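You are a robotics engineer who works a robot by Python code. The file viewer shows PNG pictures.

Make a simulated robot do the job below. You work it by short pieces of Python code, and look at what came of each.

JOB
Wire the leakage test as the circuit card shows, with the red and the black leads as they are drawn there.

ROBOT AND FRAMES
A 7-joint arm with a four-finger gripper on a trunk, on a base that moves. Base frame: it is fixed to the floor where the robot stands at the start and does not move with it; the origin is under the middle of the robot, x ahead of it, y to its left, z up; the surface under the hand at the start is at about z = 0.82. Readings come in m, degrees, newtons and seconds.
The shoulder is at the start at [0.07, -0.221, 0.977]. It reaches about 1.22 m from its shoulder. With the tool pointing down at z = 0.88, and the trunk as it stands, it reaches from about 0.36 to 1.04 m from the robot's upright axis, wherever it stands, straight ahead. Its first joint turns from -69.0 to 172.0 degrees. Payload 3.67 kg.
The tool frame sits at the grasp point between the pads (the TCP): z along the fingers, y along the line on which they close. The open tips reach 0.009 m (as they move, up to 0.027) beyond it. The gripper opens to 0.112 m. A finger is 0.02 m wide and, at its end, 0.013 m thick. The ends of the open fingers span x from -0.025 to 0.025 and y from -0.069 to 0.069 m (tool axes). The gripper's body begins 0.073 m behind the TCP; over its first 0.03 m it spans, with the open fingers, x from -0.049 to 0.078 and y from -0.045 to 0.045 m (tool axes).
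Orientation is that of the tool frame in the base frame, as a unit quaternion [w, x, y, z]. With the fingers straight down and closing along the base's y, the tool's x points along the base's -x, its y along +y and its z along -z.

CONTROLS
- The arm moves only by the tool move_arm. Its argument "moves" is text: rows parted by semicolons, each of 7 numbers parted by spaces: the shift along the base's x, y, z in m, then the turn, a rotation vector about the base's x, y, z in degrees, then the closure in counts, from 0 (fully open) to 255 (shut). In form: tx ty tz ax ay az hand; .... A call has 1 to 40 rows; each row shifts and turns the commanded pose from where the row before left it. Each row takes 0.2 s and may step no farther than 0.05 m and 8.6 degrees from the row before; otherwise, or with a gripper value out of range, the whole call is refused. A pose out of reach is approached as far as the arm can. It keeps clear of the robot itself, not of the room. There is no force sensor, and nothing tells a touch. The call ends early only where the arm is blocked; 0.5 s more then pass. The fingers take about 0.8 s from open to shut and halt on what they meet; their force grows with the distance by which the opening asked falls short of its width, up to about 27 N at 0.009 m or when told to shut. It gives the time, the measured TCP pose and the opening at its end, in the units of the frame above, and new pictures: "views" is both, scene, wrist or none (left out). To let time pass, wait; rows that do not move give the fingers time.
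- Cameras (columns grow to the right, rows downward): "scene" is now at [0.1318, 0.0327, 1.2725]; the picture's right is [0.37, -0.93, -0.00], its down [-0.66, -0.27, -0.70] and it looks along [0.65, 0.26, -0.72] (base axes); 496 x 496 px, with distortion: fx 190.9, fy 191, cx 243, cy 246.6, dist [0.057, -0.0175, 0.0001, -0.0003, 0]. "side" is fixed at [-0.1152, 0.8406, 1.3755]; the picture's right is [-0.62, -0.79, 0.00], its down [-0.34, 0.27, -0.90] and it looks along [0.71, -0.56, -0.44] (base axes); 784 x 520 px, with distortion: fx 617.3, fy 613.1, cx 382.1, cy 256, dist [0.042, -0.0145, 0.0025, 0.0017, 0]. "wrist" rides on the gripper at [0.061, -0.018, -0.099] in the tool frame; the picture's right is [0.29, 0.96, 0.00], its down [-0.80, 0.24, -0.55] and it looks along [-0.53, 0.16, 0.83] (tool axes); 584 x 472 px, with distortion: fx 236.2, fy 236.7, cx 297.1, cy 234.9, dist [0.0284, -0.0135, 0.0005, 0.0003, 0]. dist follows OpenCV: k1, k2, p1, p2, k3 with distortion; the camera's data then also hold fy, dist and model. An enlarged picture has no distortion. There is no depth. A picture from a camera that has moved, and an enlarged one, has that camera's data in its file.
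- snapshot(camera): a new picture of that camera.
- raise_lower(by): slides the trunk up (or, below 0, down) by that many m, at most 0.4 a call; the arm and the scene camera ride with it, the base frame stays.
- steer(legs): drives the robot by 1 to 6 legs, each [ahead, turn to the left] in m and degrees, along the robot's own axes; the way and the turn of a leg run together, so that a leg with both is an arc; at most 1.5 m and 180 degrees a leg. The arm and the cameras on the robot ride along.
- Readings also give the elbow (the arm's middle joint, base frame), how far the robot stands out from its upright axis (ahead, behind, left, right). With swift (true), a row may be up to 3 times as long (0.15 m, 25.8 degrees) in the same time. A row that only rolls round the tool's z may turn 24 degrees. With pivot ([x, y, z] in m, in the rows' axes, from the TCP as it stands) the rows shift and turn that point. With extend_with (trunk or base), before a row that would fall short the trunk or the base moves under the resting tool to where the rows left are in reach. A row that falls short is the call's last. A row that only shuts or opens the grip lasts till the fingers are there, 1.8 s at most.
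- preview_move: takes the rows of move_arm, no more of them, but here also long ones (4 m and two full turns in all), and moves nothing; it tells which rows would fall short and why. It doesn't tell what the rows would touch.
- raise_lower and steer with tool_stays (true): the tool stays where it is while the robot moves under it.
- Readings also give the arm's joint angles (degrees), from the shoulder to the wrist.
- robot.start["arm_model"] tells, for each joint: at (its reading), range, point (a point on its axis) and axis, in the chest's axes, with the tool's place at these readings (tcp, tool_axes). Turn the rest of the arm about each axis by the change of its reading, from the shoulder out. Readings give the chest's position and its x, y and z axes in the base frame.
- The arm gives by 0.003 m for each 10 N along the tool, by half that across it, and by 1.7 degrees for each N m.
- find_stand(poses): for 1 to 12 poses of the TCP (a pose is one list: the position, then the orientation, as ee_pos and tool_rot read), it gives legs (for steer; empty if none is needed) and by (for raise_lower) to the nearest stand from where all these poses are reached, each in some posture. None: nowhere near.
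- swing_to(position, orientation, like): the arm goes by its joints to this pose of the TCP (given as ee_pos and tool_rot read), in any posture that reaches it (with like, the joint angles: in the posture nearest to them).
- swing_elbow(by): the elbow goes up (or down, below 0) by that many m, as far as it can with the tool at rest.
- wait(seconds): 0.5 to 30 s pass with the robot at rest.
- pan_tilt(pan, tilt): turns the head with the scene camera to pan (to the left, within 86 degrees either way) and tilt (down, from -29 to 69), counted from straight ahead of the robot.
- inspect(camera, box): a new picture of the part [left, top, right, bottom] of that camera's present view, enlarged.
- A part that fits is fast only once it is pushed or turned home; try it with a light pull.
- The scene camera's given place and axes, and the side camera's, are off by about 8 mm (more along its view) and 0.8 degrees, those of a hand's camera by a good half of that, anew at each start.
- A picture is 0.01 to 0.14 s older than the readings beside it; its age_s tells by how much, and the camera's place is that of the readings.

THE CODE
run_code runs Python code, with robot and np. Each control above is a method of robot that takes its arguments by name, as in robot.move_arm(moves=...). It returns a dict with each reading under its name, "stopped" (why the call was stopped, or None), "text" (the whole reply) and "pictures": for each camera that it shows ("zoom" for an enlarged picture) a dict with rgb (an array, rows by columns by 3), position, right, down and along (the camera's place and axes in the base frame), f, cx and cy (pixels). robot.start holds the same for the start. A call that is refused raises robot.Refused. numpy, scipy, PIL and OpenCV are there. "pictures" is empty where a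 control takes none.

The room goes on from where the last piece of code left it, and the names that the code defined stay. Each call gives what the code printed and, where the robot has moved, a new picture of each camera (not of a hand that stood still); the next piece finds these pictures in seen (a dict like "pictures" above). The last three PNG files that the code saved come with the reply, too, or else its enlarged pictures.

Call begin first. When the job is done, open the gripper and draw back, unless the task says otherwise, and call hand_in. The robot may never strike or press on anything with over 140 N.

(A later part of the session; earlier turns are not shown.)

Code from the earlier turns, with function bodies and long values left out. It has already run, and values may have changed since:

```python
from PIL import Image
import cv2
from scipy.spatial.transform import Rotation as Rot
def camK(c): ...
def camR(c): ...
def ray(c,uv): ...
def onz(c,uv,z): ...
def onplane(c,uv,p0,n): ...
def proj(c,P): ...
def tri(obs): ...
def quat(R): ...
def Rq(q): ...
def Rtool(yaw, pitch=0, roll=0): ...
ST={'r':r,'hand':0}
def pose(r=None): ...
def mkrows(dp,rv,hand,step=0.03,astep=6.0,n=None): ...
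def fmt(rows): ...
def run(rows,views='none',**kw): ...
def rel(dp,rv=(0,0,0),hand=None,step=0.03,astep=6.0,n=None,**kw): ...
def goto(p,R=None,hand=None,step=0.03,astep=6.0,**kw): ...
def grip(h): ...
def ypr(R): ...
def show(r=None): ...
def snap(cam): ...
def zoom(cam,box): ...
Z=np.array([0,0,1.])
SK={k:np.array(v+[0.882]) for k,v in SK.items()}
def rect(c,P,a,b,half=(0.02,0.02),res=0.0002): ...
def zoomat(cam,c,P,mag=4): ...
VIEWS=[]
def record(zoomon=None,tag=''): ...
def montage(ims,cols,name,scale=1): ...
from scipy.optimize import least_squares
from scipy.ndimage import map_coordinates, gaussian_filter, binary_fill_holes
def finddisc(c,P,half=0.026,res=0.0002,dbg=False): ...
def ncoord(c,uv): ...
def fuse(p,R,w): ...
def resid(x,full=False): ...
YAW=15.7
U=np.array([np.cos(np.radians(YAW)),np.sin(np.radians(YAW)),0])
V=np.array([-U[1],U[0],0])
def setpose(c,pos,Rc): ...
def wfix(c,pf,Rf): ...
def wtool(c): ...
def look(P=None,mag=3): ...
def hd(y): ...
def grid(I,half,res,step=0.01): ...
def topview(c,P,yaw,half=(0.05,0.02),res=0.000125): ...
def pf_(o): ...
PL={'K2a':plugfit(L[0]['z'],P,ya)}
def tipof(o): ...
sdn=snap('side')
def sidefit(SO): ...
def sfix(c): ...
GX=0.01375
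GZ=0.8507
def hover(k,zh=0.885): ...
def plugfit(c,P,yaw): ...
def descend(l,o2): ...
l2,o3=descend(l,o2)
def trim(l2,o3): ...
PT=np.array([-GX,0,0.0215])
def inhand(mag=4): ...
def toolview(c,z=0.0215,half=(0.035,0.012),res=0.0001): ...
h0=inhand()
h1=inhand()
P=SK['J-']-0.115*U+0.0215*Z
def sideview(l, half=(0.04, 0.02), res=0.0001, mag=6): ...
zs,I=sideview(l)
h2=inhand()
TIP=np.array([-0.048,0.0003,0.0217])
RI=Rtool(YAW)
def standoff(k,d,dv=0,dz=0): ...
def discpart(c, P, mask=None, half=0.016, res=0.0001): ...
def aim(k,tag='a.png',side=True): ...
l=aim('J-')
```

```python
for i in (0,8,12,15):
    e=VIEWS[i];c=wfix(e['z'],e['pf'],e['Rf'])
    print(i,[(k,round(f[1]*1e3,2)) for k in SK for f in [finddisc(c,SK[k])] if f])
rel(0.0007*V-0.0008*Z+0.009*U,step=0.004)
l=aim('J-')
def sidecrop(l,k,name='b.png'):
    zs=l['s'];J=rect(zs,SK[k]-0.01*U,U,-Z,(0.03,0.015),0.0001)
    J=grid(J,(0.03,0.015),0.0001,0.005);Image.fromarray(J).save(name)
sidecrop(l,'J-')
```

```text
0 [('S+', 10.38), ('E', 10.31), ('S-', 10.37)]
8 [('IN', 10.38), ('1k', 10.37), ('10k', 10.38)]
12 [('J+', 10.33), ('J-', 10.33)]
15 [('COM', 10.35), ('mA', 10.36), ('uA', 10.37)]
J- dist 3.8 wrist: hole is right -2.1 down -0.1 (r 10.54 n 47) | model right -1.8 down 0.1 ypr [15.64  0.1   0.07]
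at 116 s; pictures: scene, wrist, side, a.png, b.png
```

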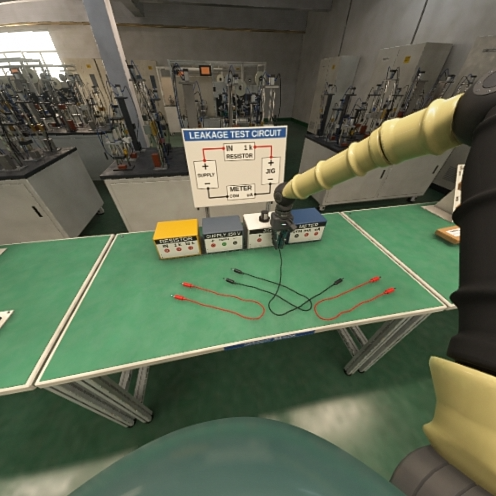

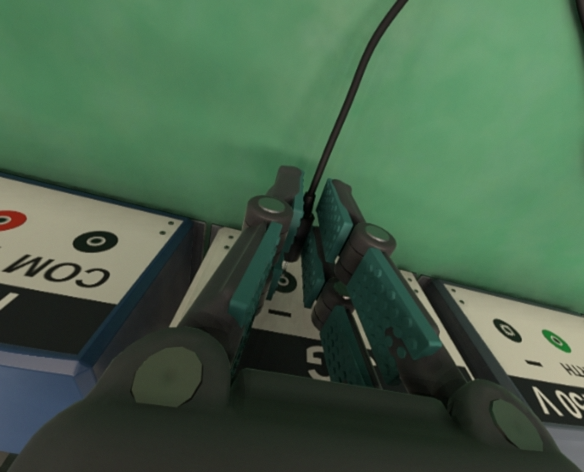

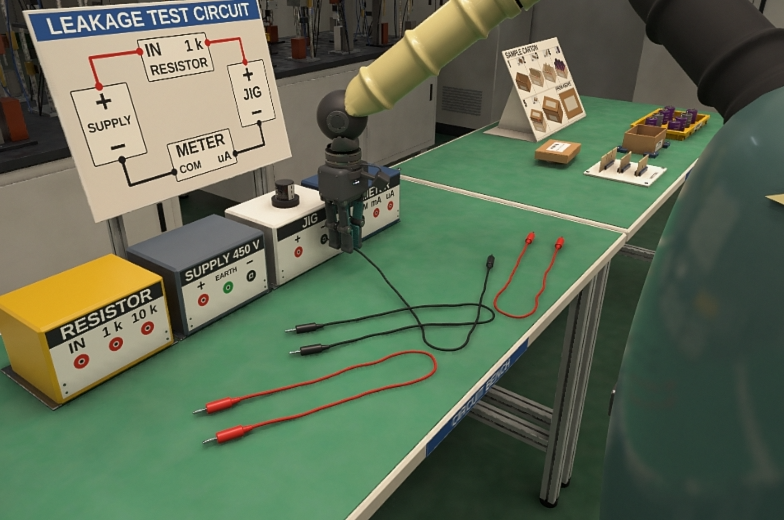

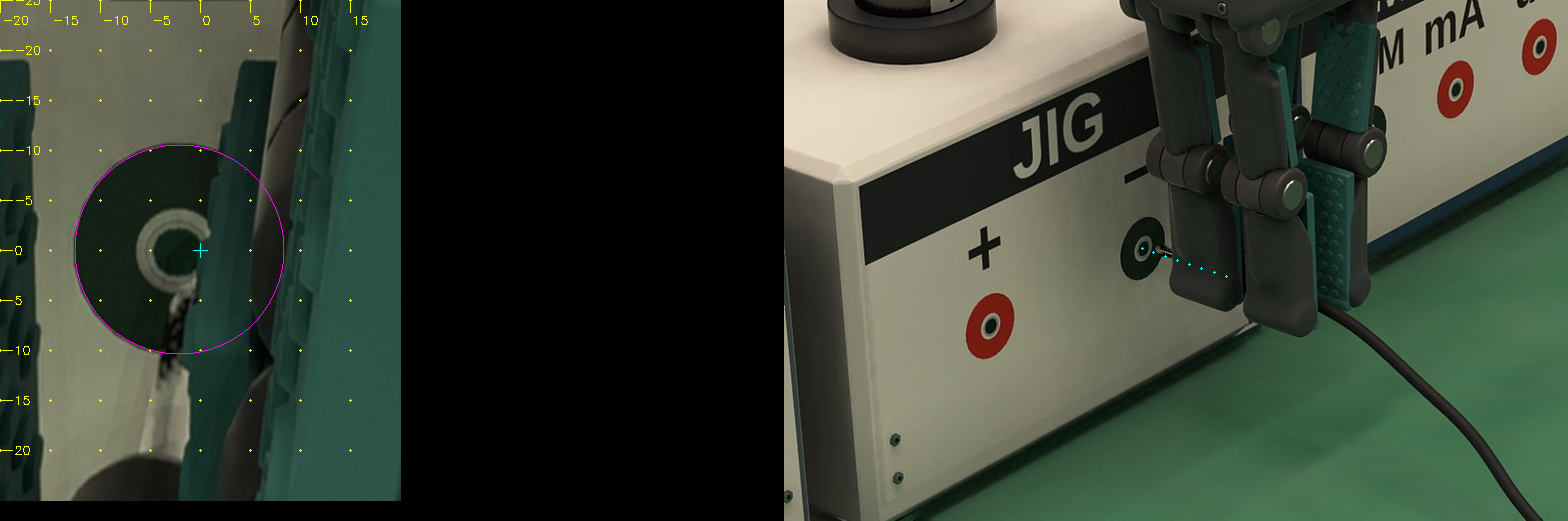

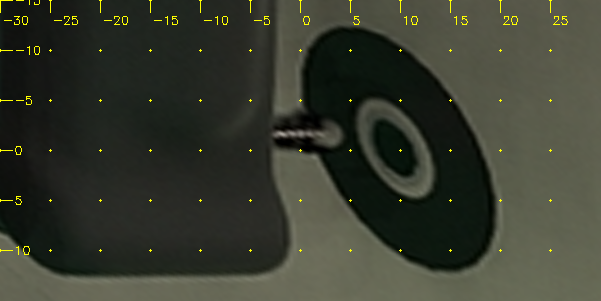

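```python
print(ST['r']['joint angles'],ST['r']['chest position'])
rel(0.002*V);l=aim('J-');print(ST['r']['joint angles'],ST['r']['chest position'])
r=robot.wait(seconds=1.0);ST['r']=r;l=aim('J-');print(ST['r']['joint angles'],ST['r']['chest position'])
sidecrop(l,'J-')
```

```text
[130.0, 28.3, 24.6, 95.9, -49.6, -51.3, 29.5] [-0.084, 0.3409, 1.1264]
J- dist 3.3 wrist: hole is right 0.6 down 0.4 (r 10.46 n 49) | model right 0.7 down 0.3 ypr [15.69  0.12  0.15]
[130.0, 28.1, 24.7, 95.9, -49.5, -51.3, 29.6] [-0.0839, 0.3406, 1.1264]
J- dist 3.4 wrist: hole is right -0.1 down 0.2 (r 10.35 n 52) | model right 0.2 down 0.7 ypr [15.63  0.12  0.15]
[130.1, 28.1, 24.6, 95.9, -49.4, -51.3, 29.6] [-0.0841, 0.3406, 1.1264]
at 118 s; pictures: scene, wrist, side, a.png, b.png
```

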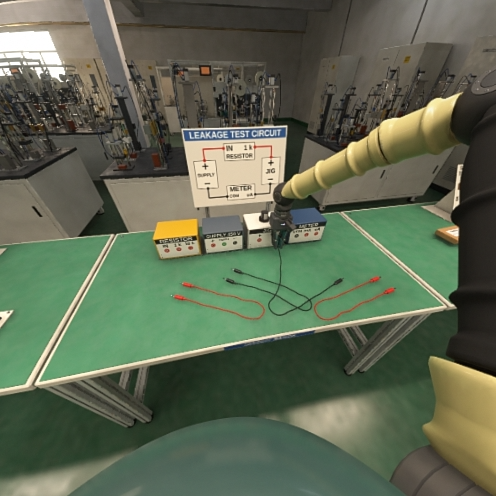

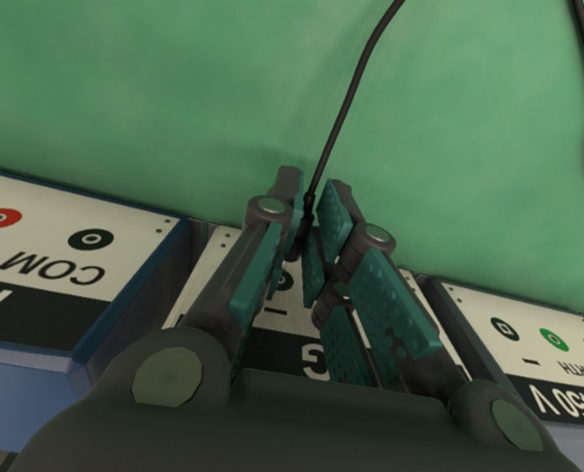

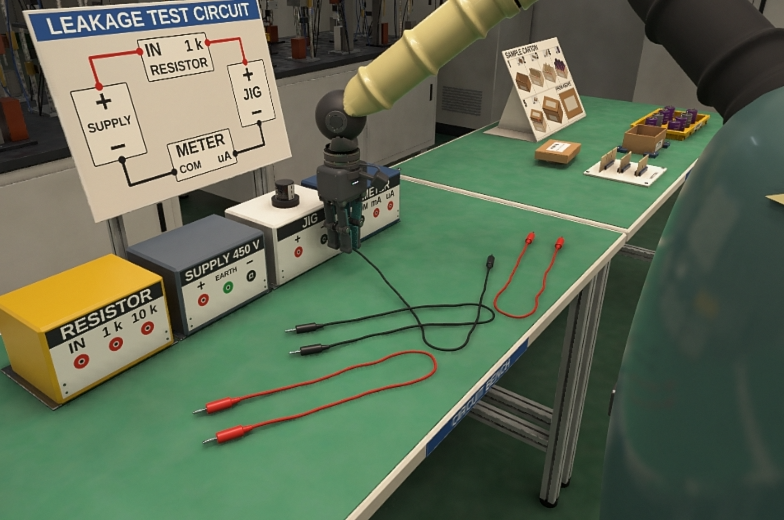

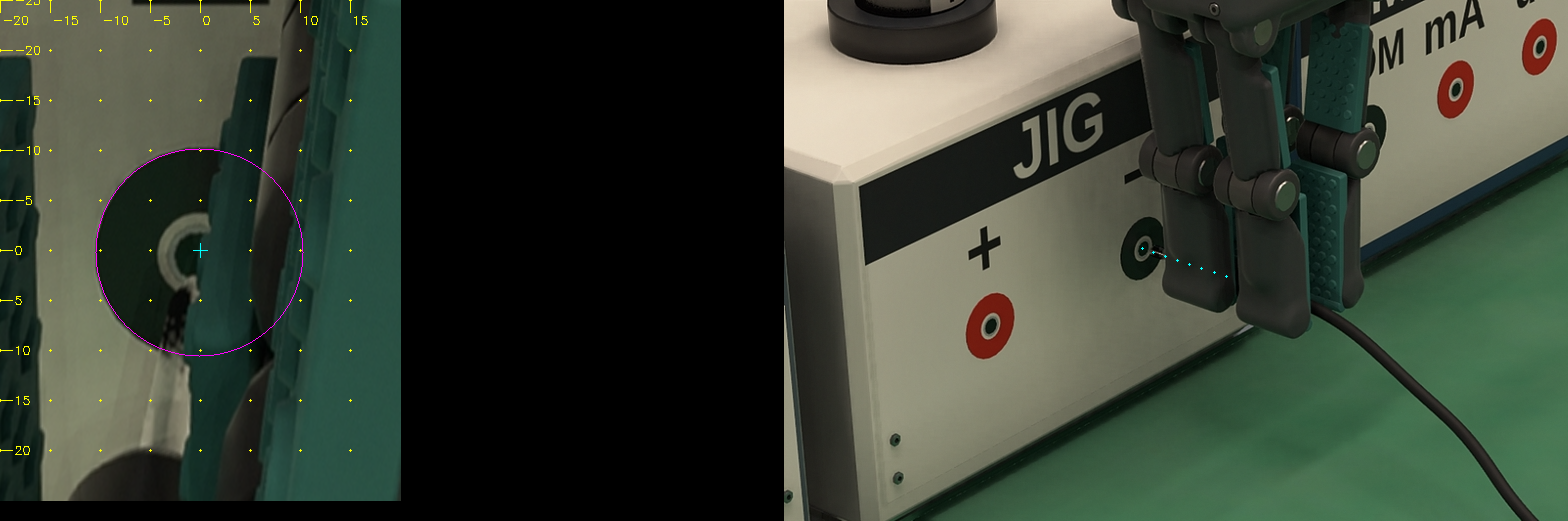

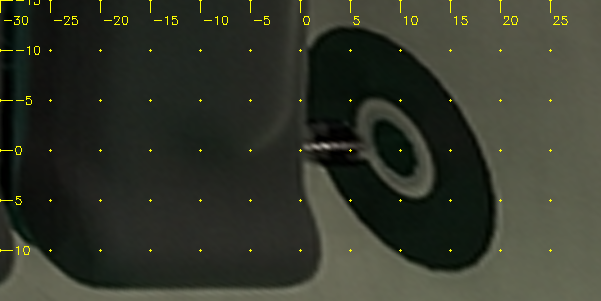

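```python
def settle(s=0.8): ST['r']=robot.wait(seconds=s)
rel(0.008*U-0.0002*Z,step=0.001);settle()
l=aim('J-');show();h=inhand()
montage([toolview(h2),toolview(h)],1,'b.png')
```

```text
J- dist -4.7 wrist: hole is right 0.2 down -0.3 (r 10.66 n 43) | model right 0.2 down 0.2 ypr [15.59  0.04  0.13]
t 120.4 p [0.7572 0.2645 0.8979] ypr [15.51  0.02  0.11] gap 0.0141 q [129.4, 27.6, 24.9, 94.5, -48.9, -51.6, 29.0] elb [0.4573, 0.0068, 1.4001] chest [-0.084, 0.3408, 1.1264]
at 120 s; pictures: scene, wrist, side, a.png, b.png
```

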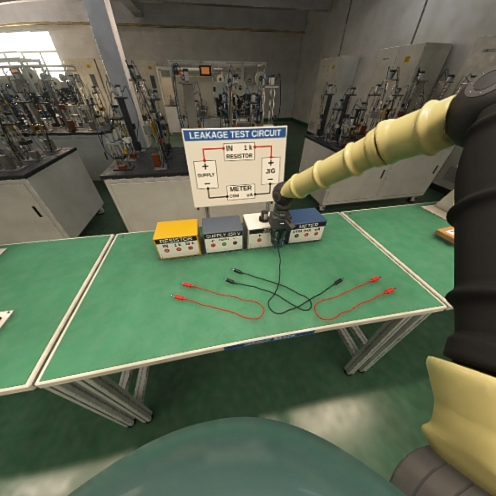

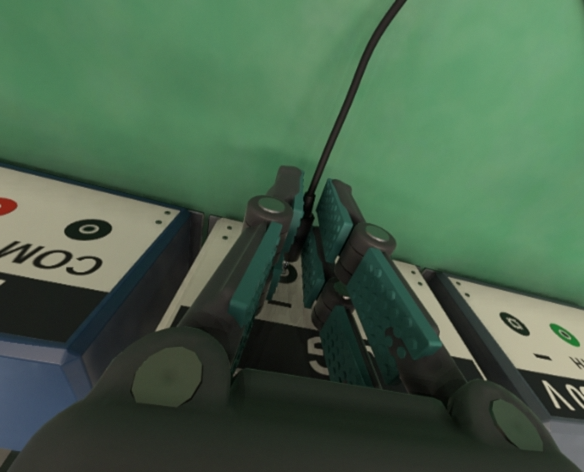

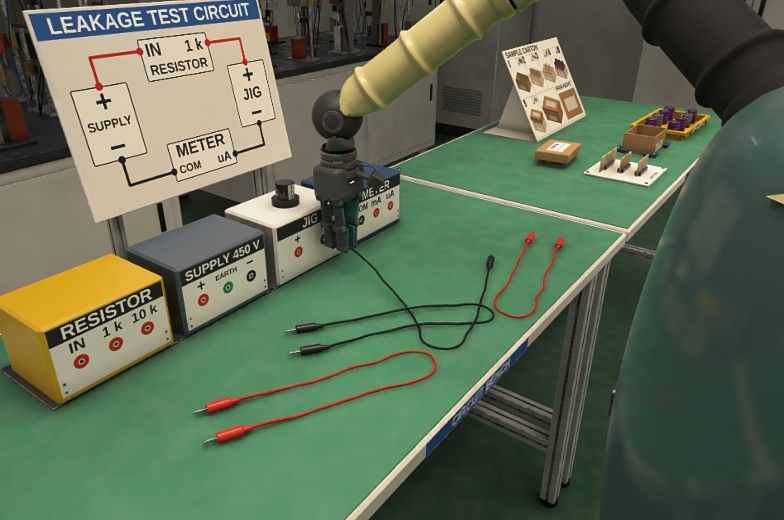

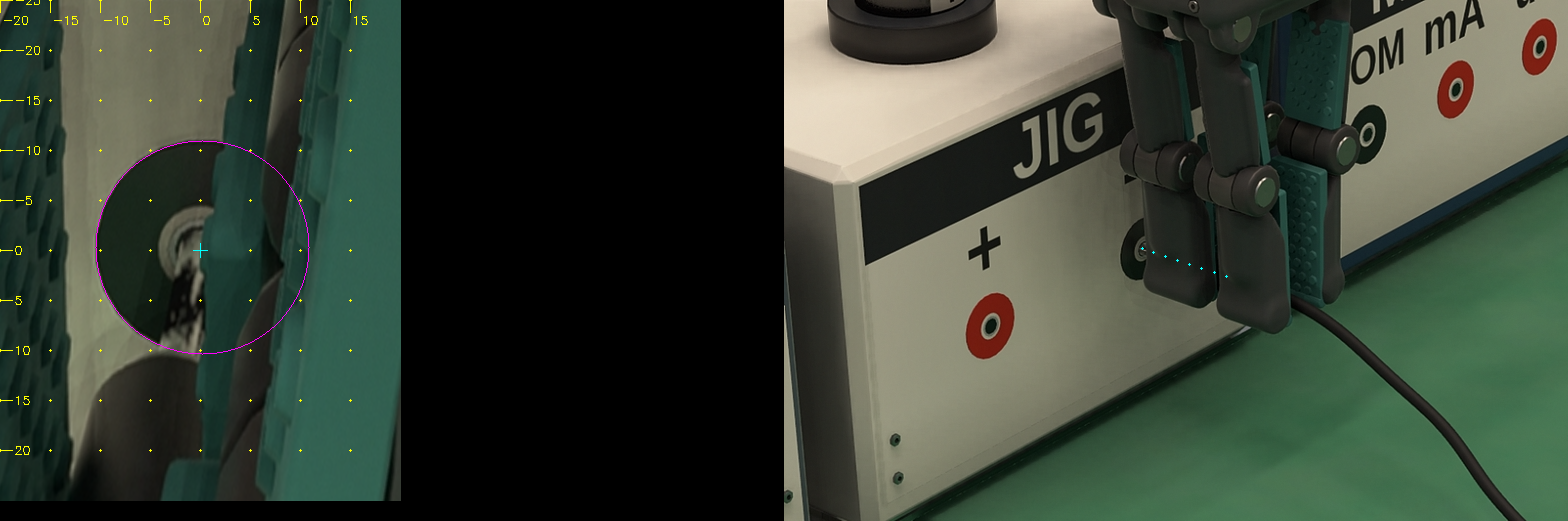

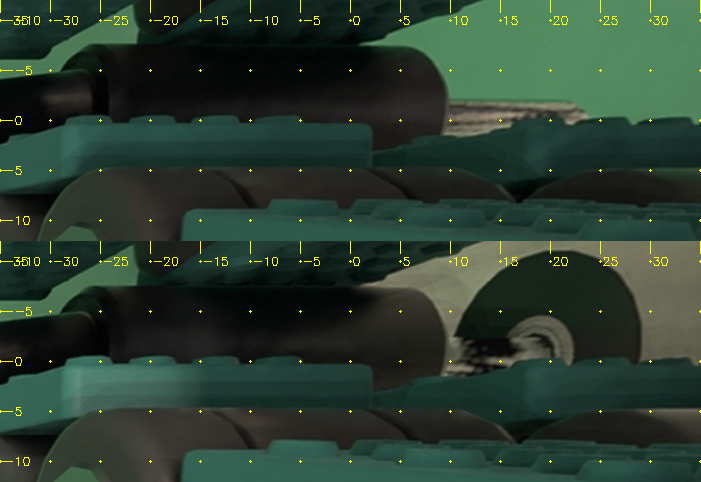

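```python
ims=[]
def depth(k):
    l=look(SK[k],4);tip=l['p']+l['R']@TIP;e=SK[k]-tip
    print('depth %.1f  hole right %.1f down %.1f'%(-e@U*1e3,-e@V*1e3,-e@Z*1e3),'ypr',ypr(l['R']).round(2),'gap',ST['r']['finger_gap'],'q',ST['r']['joint angles'])
    return l
for d in (0.004,0.004,0.004):
    rel(d*U,step=0.001);settle(0.5);l=depth('J-');ims.append(toolview(inhand()))
montage(ims,1,'b.png')
```

```text
depth 8.9  hole right -0.1 down -0.1 ypr [15.83 -0.08 -0.08] gap 0.0141 q [128.9, 27.4, 25.1, 93.6, -48.7, -52.1, 28.4]
depth 11.1  hole right 0.4 down -0.8 ypr [16.14 -0.15  0.15] gap 0.0141 q [128.5, 27.7, 25.6, 93.2, -49.0, -52.5, 28.1]
depth 14.8  hole right -0.1 down -0.1 ypr [15.77 -0.55 -0.14] gap 0.0141 q [128.1, 27.2, 25.7, 92.3, -48.5, -53.2, 28.0]
at 125 s; pictures: scene, wrist, side, b.png
```

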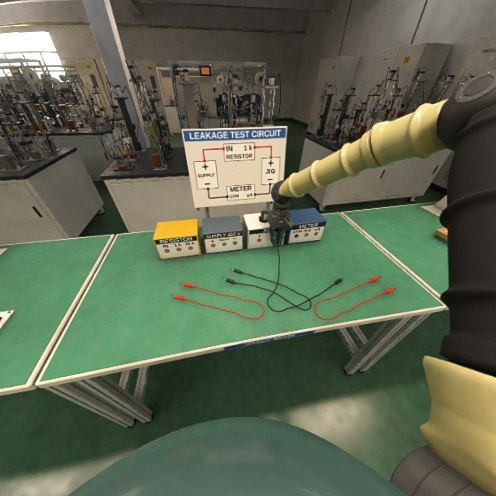

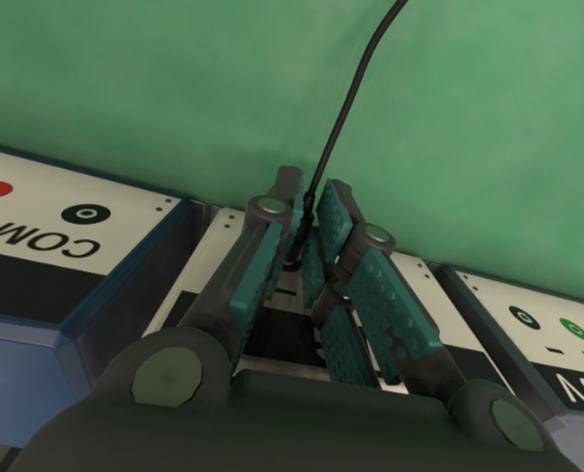

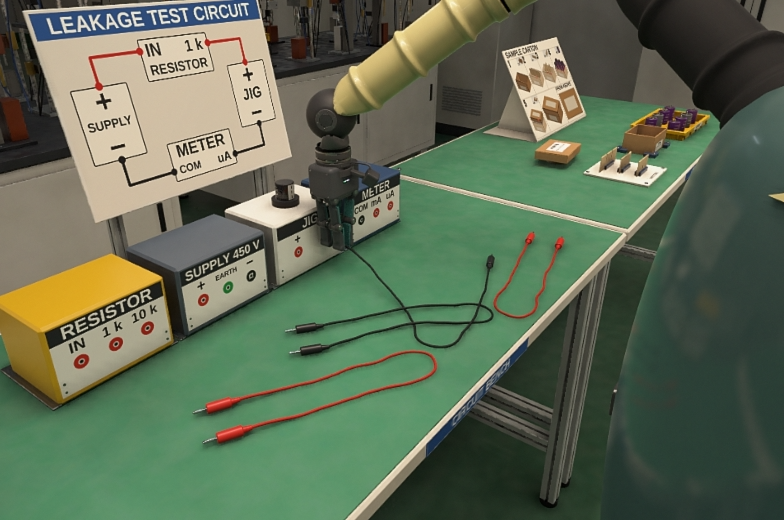

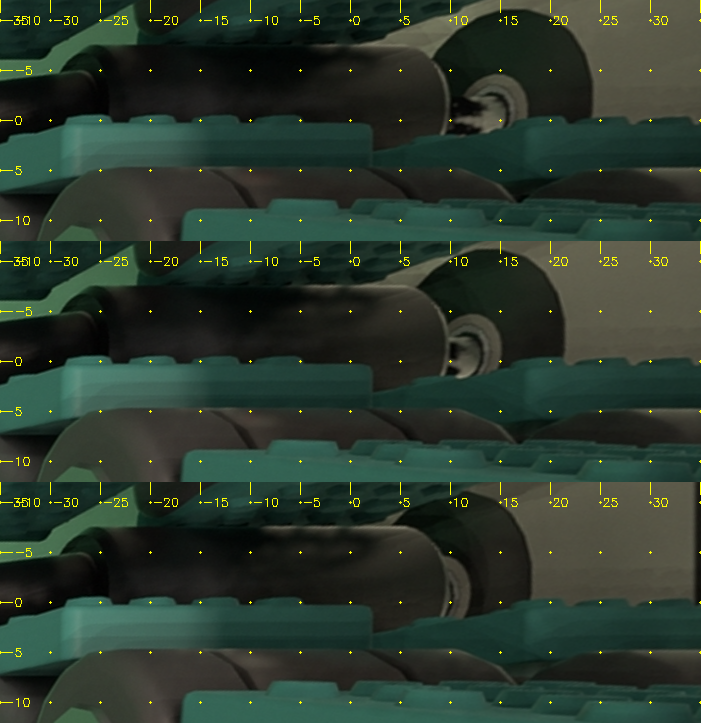

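```python
ims=[]
for d in (0.002,0.002,0.002):
    rel(d*U,step=0.001);settle(0.5);l=depth('J-');ims.append(toolview(inhand()))
montage(ims,1,'b.png')
Image.fromarray(zoomat('side',sfix(sdn),SK['J-']-0.015*U+0.01*Z,6)['rgb']).save('a.png')
```

```text
depth 18.1  hole right -0.1 down -0.7 ypr [15.78 -0.58 -0.1 ] gap 0.0141 q [128.0, 27.1, 25.8, 91.9, -48.3, -53.3, 27.8]
depth 18.0  hole right -0.1 down -0.7 ypr [15.64 -0.73 -0.24] gap 0.0141 q [127.8, 26.9, 25.8, 91.5, -48.1, -53.6, 27.7]
depth 18.3  hole right 0.6 down -0.9 ypr [15.65 -0.85 -0.15] gap 0.0141 q [127.6, 26.8, 25.9, 91.3, -47.9, -53.8, 27.6]
at 129 s; pictures: scene, wrist, side, b.png, a.png
```

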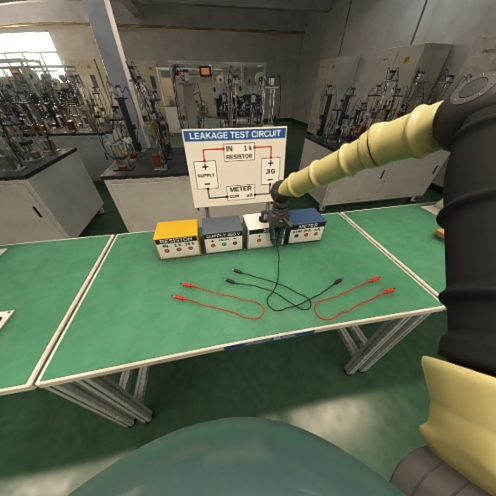

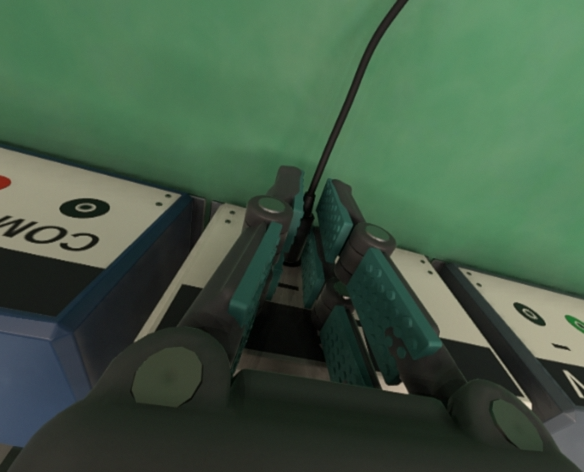

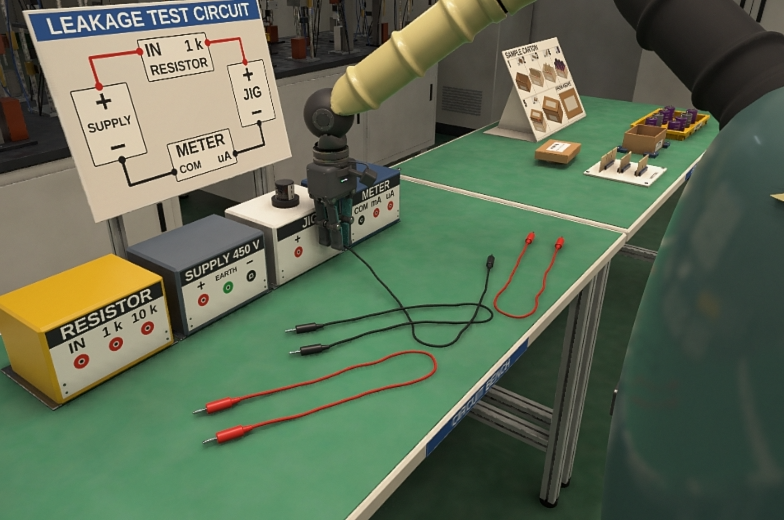

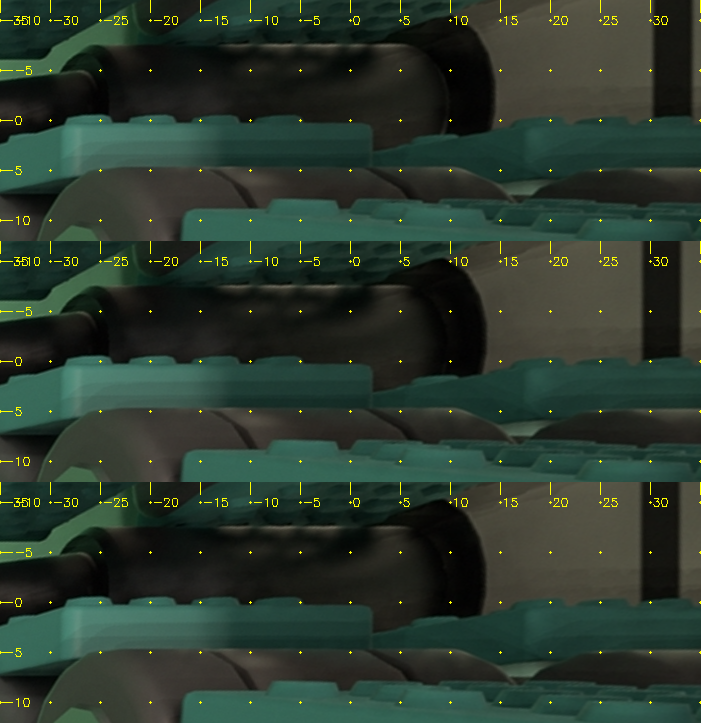

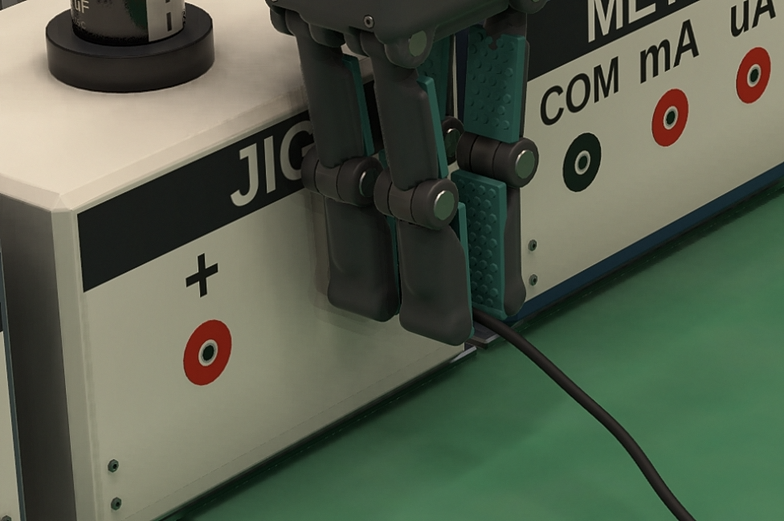

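```python
ims=[]
for d in (-0.003,-0.0015,-0.001):
    rel(d*U,step=0.001);settle(0.5);l=depth('J-');ims.append(toolview(inhand()))
montage(ims,1,'b.png')
```

```text
depth 18.5  hole right -0.2 down -1.0 ypr [15.7  -0.58 -0.18] gap 0.0141 q [127.9, 26.9, 25.7, 91.6, -48.1, -53.4, 27.6]
depth 18.4  hole right -0.6 down -0.4 ypr [15.79 -0.44 -0.17] gap 0.0141 q [128.0, 27.0, 25.7, 91.8, -48.2, -53.1, 27.6]
depth 18.2  hole right -0.1 down -0.9 ypr [15.73 -0.15 -0.23] gap 0.0141 q [128.2, 27.0, 25.5, 92.1, -48.4, -52.7, 27.9]
at 132 s; pictures: scene, wrist, side, b.png
```

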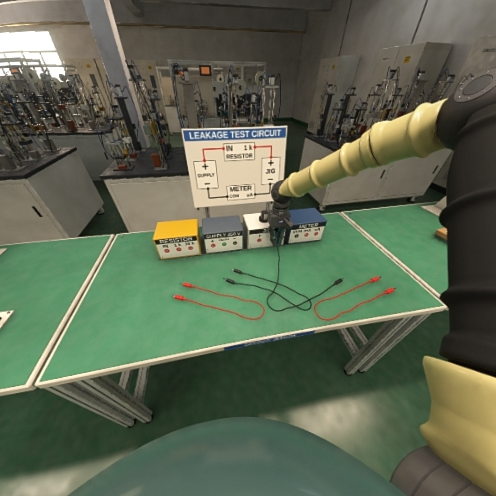

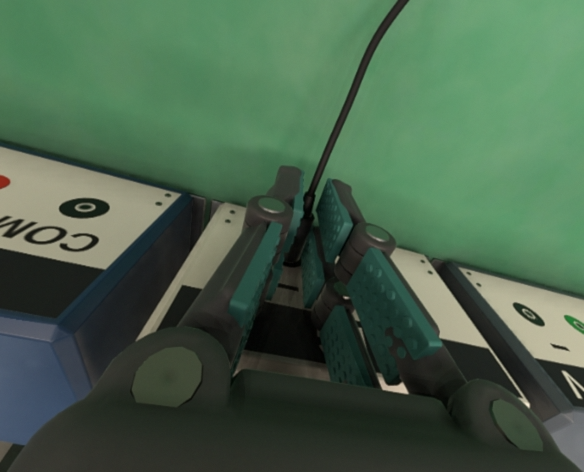

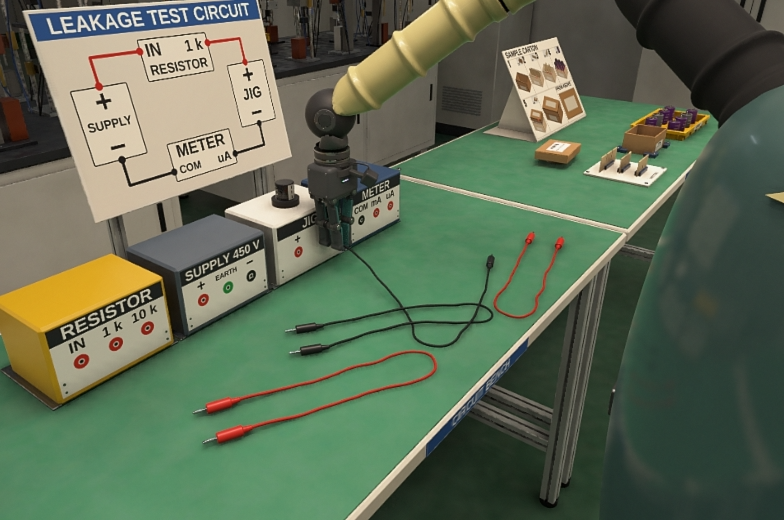

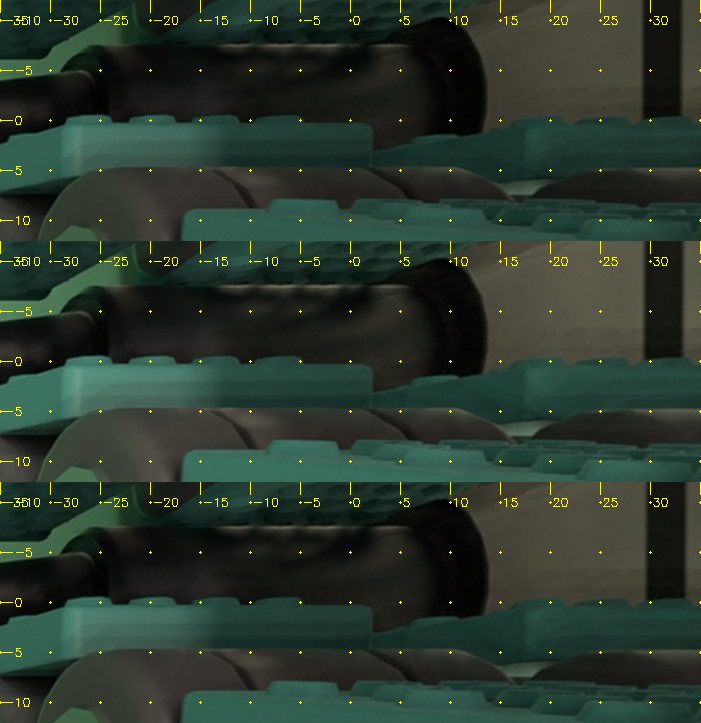

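```python
ims=[]
for d in (-0.0015,0.005,-0.002):
    rel(d*U,step=0.001);settle(0.5);l=depth('J-');ims.append(toolview(inhand()))
run([[0,0,0,0,0,0,215],[0,0,0,0,0,0,180]]);settle(0.5);show();ims.append(toolview(inhand()))
rel(0.02*Z-0.003*U,step=0.005);rel(0.03*Z-0.02*U,step=0.015);settle(0.5)
montage(ims,1,'b.png')
def plugside(k):
    zs=sfix(zoomat('side',sfix(sdn),SK[k]-0.015*U,6))
    return zs,grid(rect(zs,SK[k],U,-Z,(0.05,0.018),0.000125),(0.05,0.018),0.000125,0.01)
zs,J=plugside('J-');montage([zs['rgb'],J],1,'a.png')
```

```text
depth 18.8  hole right -0.0 down -0.8 ypr [15.88  0.02 -0.08] gap 0.0141 q [128.2, 27.4, 25.9, 92.3, -48.9, -52.8, 28.2]
depth 18.1  hole right -0.1 down -1.0 ypr [15.74 -0.35 -0.18] gap 0.0141 q [128.0, 27.1, 25.9, 91.8, -48.5, -53.3, 28.0]
depth 18.2  hole right -0.1 down -0.9 ypr [15.73 -0.36 -0.19] gap 0.0141 q [128.0, 27.1, 25.9, 91.8, -48.5, -53.3, 28.1]
t 137.6 p [0.7725 0.2679 0.8963] ypr [15.63 -0.03 -0.23] gap 0.0326 q [128.0, 27.0, 25.8, 91.9, -48.7, -52.9, 28.3] elb [0.4653, 0.0178, 1.3885] chest [-0.0837, 0.3421, 1.1262]
at 140 s; pictures: scene, wrist, side, b.png, a.png
```

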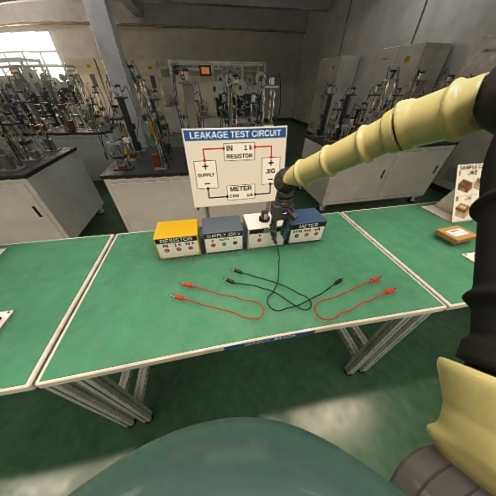

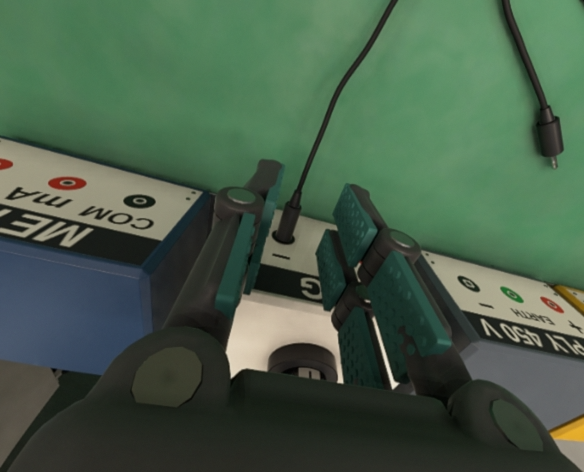

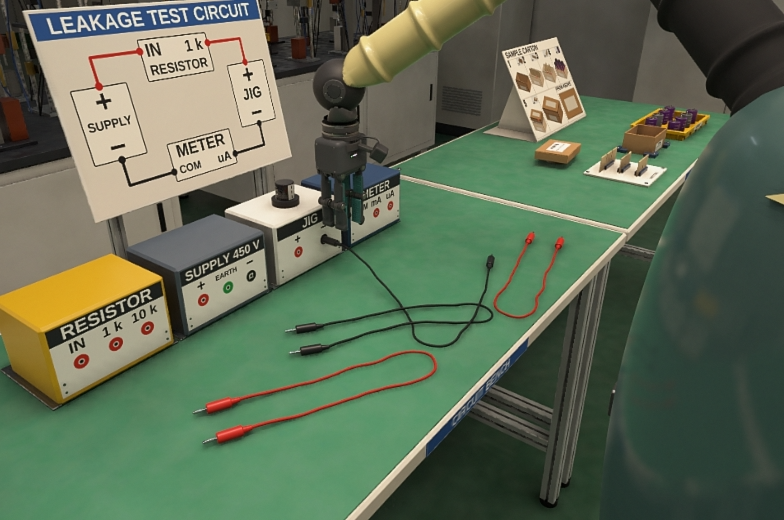

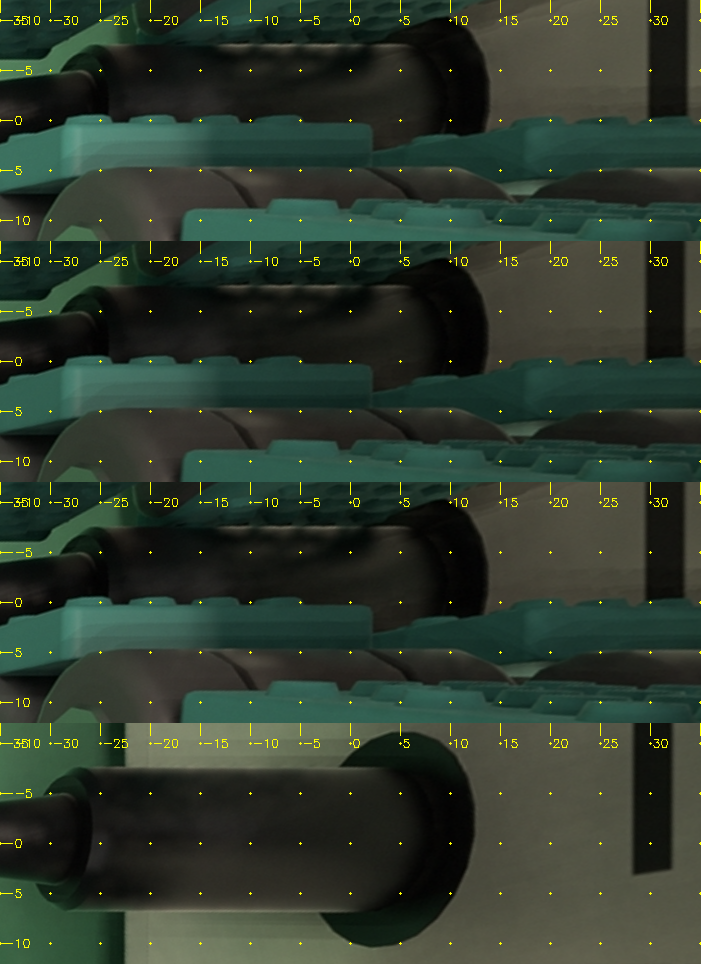

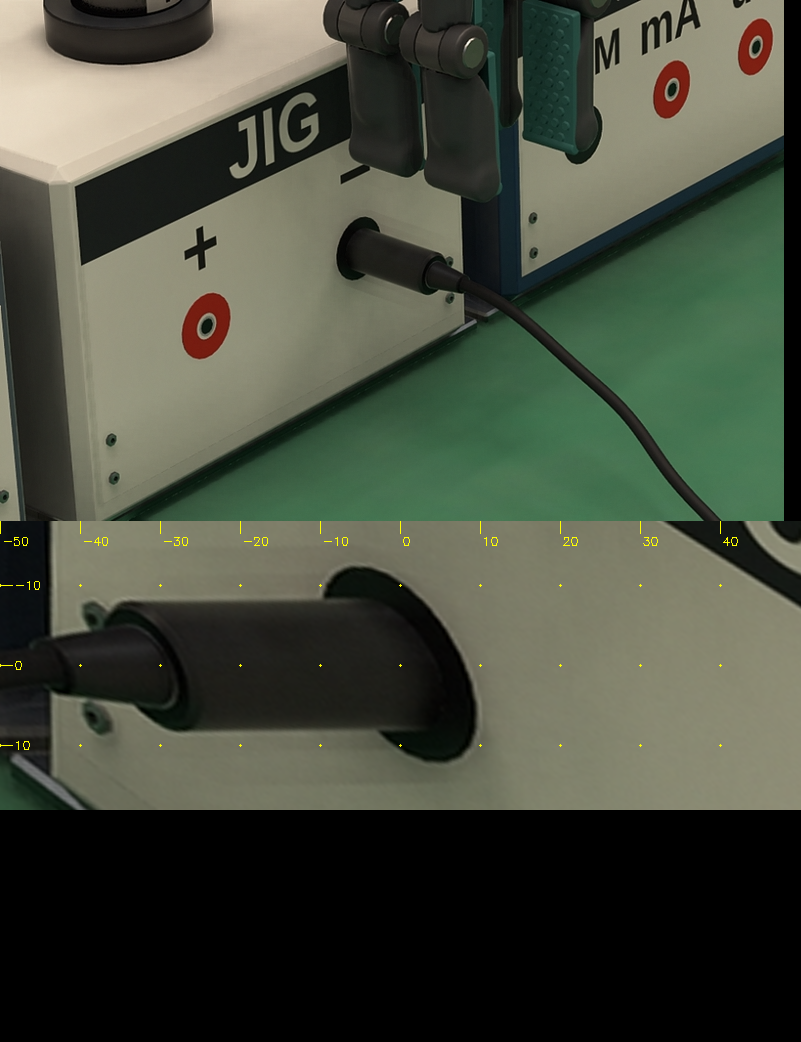

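```python
def survey(k,zh=0.90):
    o=PL[k]
    goto(np.r_[(o['c']+hd(o['yaw'])*0.005)[:2],zh],Rtool(o['yaw']),hand=150);settle(0.5)
    l=look(o['c'],2.5);o2=plugfit(l['z'],o['c'],o['yaw']);PL[k]=o2
    print(k,pf_(o2),'moved',o2['c']-o['c']);show()
    Image.fromarray(topview(l['z'],o2['c'],o2['yaw'])).save('a.png')
    return l,o2
goto([0.66,0.12,0.95],Rtool(-20))
l,o2=survey('K2b')
```

```text
K2b c [0.603 0.021 0.829] yaw -52.3 len 32.5 dia 13.5 tip 33.5 moved [0.0015 0.003  0.    ]
t 145.0 p [0.6011 0.0166 0.9002] ypr [-52.57  -0.     0.  ] gap 0.0455 q [153.9, 34.1, -9.9, 117.7, -45.4, -36.3, 79.2] elb [0.3138, -0.0955, 1.4937] chest [-0.0838, 0.3405, 1.1255]
at 145 s; pictures: scene, wrist, side, a.png
```

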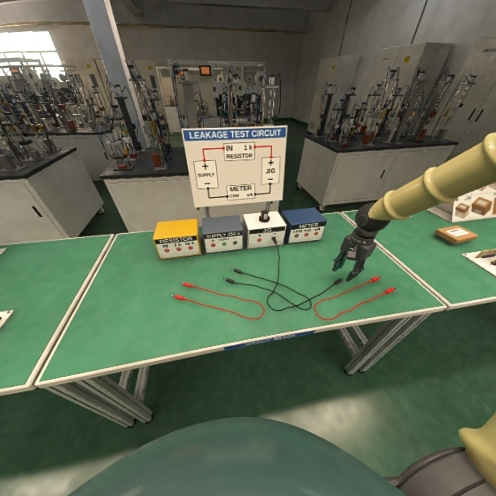

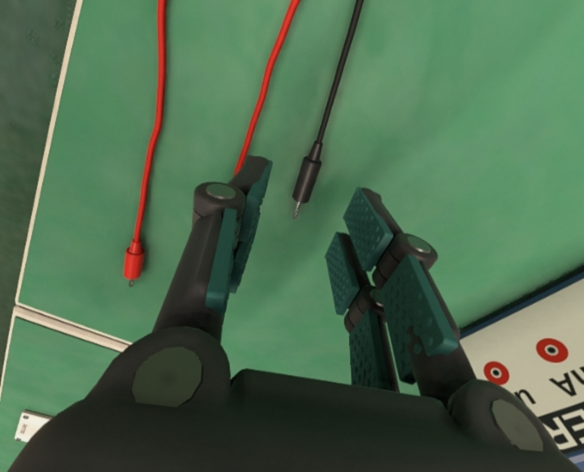

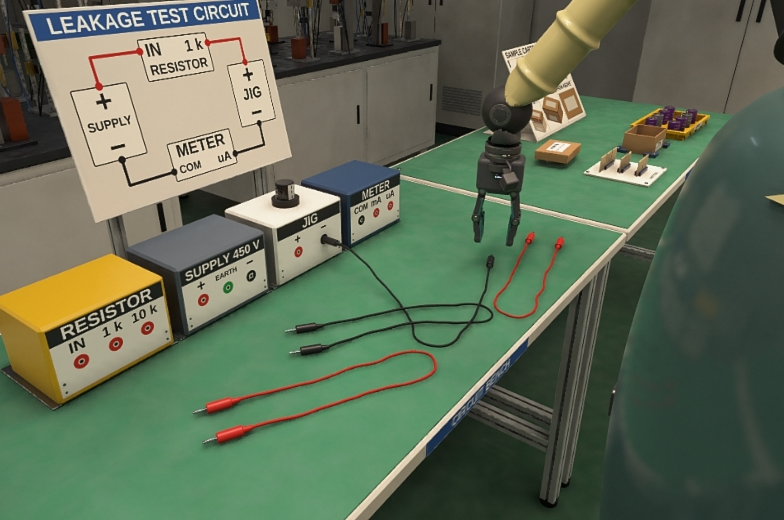

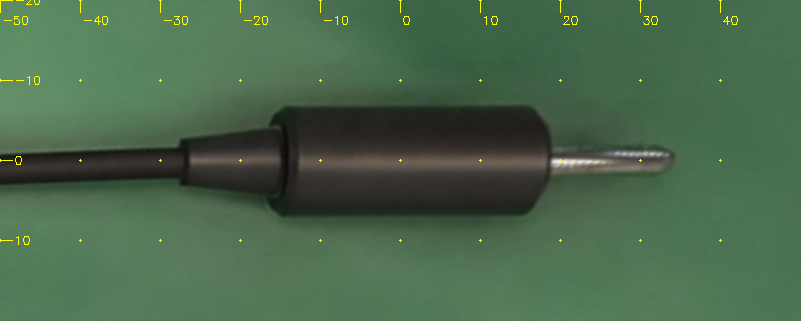

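```python
def pick(k,l,o2,h=170):
    grip(h)
    tgt=np.r_[(o2['c']-hd(o2['yaw'])*GX)[:2],0.868]
    rv=Rot.from_matrix(Rtool(o2['yaw'])@l['R'].T).as_rotvec(degrees=True)
    rel(tgt-l['p'],rv,step=0.01,astep=3);settle(0.5)
    l=look(o2['c'],3);o2=plugfit(l['z'],o2['c'],o2['yaw'])
    t=l['R'].T@(o2['c']-l['p']);print('hover in tool',t,'z',l['p'][2])
    assert abs(t[1])<0.005 and abs(t[0]+GX)<0.006
    tgt=np.r_[(o2['c']-hd(o2['yaw'])*GX)[:2],GZ]
    rv=Rot.from_matrix(Rtool(o2['yaw'])@l['R'].T).as_rotvec(degrees=True)
    rel(tgt-l['p'],rv,step=0.004);settle(0.5)
    l2=look(o2['c'],3);o3=plugfit(l2['z'],o2['c'],o2['yaw'])
    t=l2['R'].T@(o3['c']-l2['p']);print('down in tool',t,'z',l2['p'][2],'dyaw',o3['yaw']-ypr(l2['R'])[0])
    assert abs(t[1])<0.004 and abs(t[0]+GX)<0.005
    trim(l2,o3)
    run([[0,0,0,0,0,0,205],[0,0,0,0,0,0,255]]);show()
    h0=inhand();rel([0,0,0.045],step=0.01);h1=inhand()
    return h0,h1
h0,h1=pick('K2b',l,o2)
P=SK['uA']-0.125*U+0.0215*Z+0.02*V
goto(P,Rtool(40),step=0.02);settle();show()
l=look();zs,I=sideview(l);h2=inhand()
montage([I,np.vstack([toolview(h0),toolview(h2)])],2,'a.png')
```

```text
hover in tool [-0.0127  0.0006  0.0379] z 0.8669370018333014
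down in tool [-0.0123 -0.0004  0.0197] z 0.8486769332954666 dyaw -0.3688468687153872
t 151.9 p [0.5926 0.0326 0.8484] ypr [-52.05  -0.05   0.1 ] gap 0.0132 q [147.8, 32.9, -8.8, 118.8, -48.1, -30.1, 82.8] elb [0.3566, -0.075, 1.4723] chest [-0.0838, 0.3405, 1.1258]
t 157.9 p [0.7308 0.0508 0.8974] ypr [39.99 -0.    0.  ] gap 0.0132 q [138.3, 46.9, 16.4, 99.8, -59.5, -55.7, -4.3] elb [0.3817, -0.1567, 1.3767] chest [-0.0843, 0.3421, 1.1269]
at 158 s; pictures: scene, wrist, side, a.png
```

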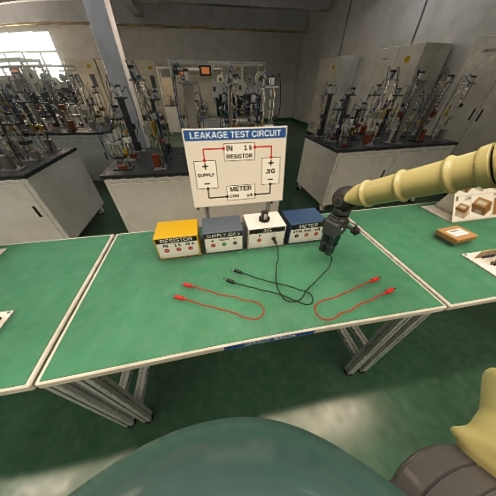

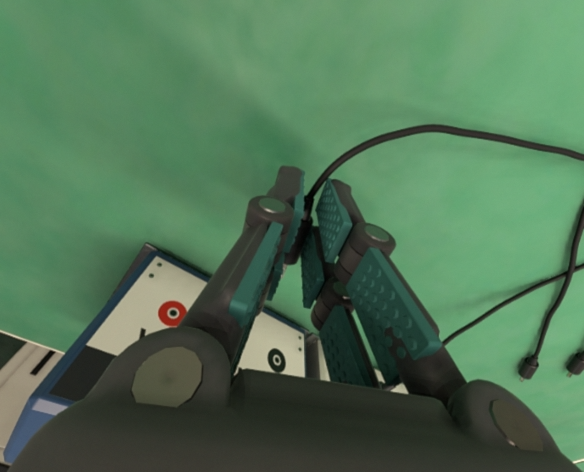

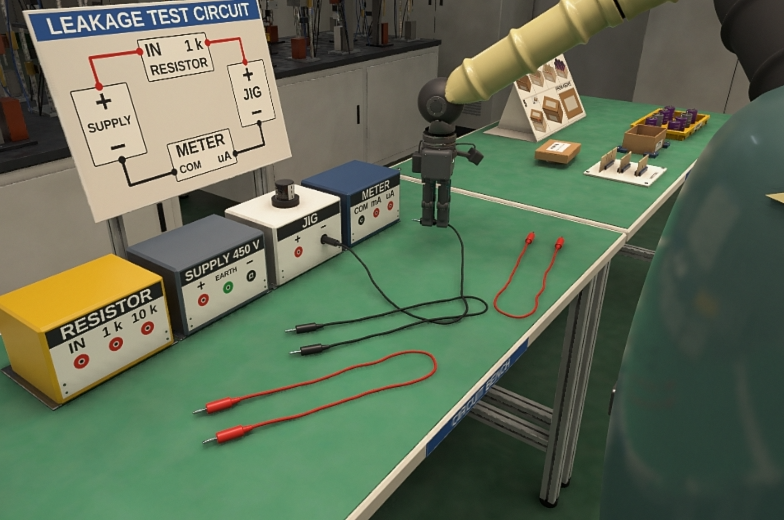

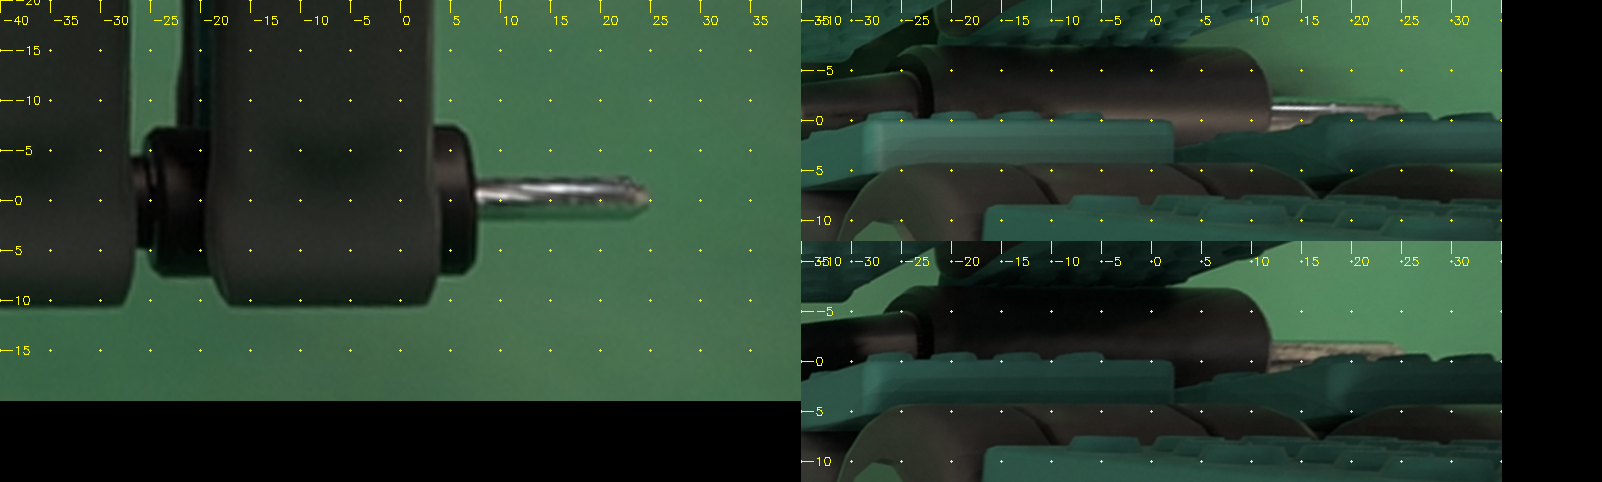

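```python
TIP=np.array([-0.050,0.0003,0.0214])
def align(k):
    goto(standoff(k,0.035),RI,step=0.02)
    goto(standoff(k,0.013),RI,step=0.008);settle()
    l=aim(k,side=False)
    assert l['err'] is not None and np.linalg.norm(l['err'])<0.005
    rel(l['err']+(l['d']-0.004)*U,step=0.002);settle(1.0)
    for i in range(4):
        l=aim(k)
        assert l['err'] is not None and np.linalg.norm(l['err'])<0.004
        if np.linalg.norm(l['err'])<0.0005 or i==3: break
        rel(0.8*l['err'],n=2);settle(1.0)
    sidecrop(l,k);return l
l=align('uA')
```

```text
uA dist 14.0 wrist: hole is right -2.6 down -0.4 (r 10.40 n 52) | model right -2.6 down -0.4 ypr [15.39  0.18 -0.26]
uA dist 5.3 wrist: hole is right 0.2 down 1.4 (r 10.59 n 44) | model right 0.6 down 0.3 ypr [15.34  0.22 -0.24]
uA dist 4.4 wrist: hole is right 0.3 down 0.4 (r 10.60 n 46) | model right 0.8 down 0.1 ypr [15.43  0.23 -0.25]
uA dist 2.4 wrist: hole is right 0.5 down -0.5 (r 10.48 n 49) | model right 0.5 down 0.0 ypr [15.43  0.22 -0.19]
uA dist 2.5 wrist: hole is right -0.7 down -0.5 (r 10.54 n 44) | model right 0.1 down -0.0 ypr [15.39  0.19 -0.24]
at 169 s; pictures: scene, wrist, side, a.png, b.png
```

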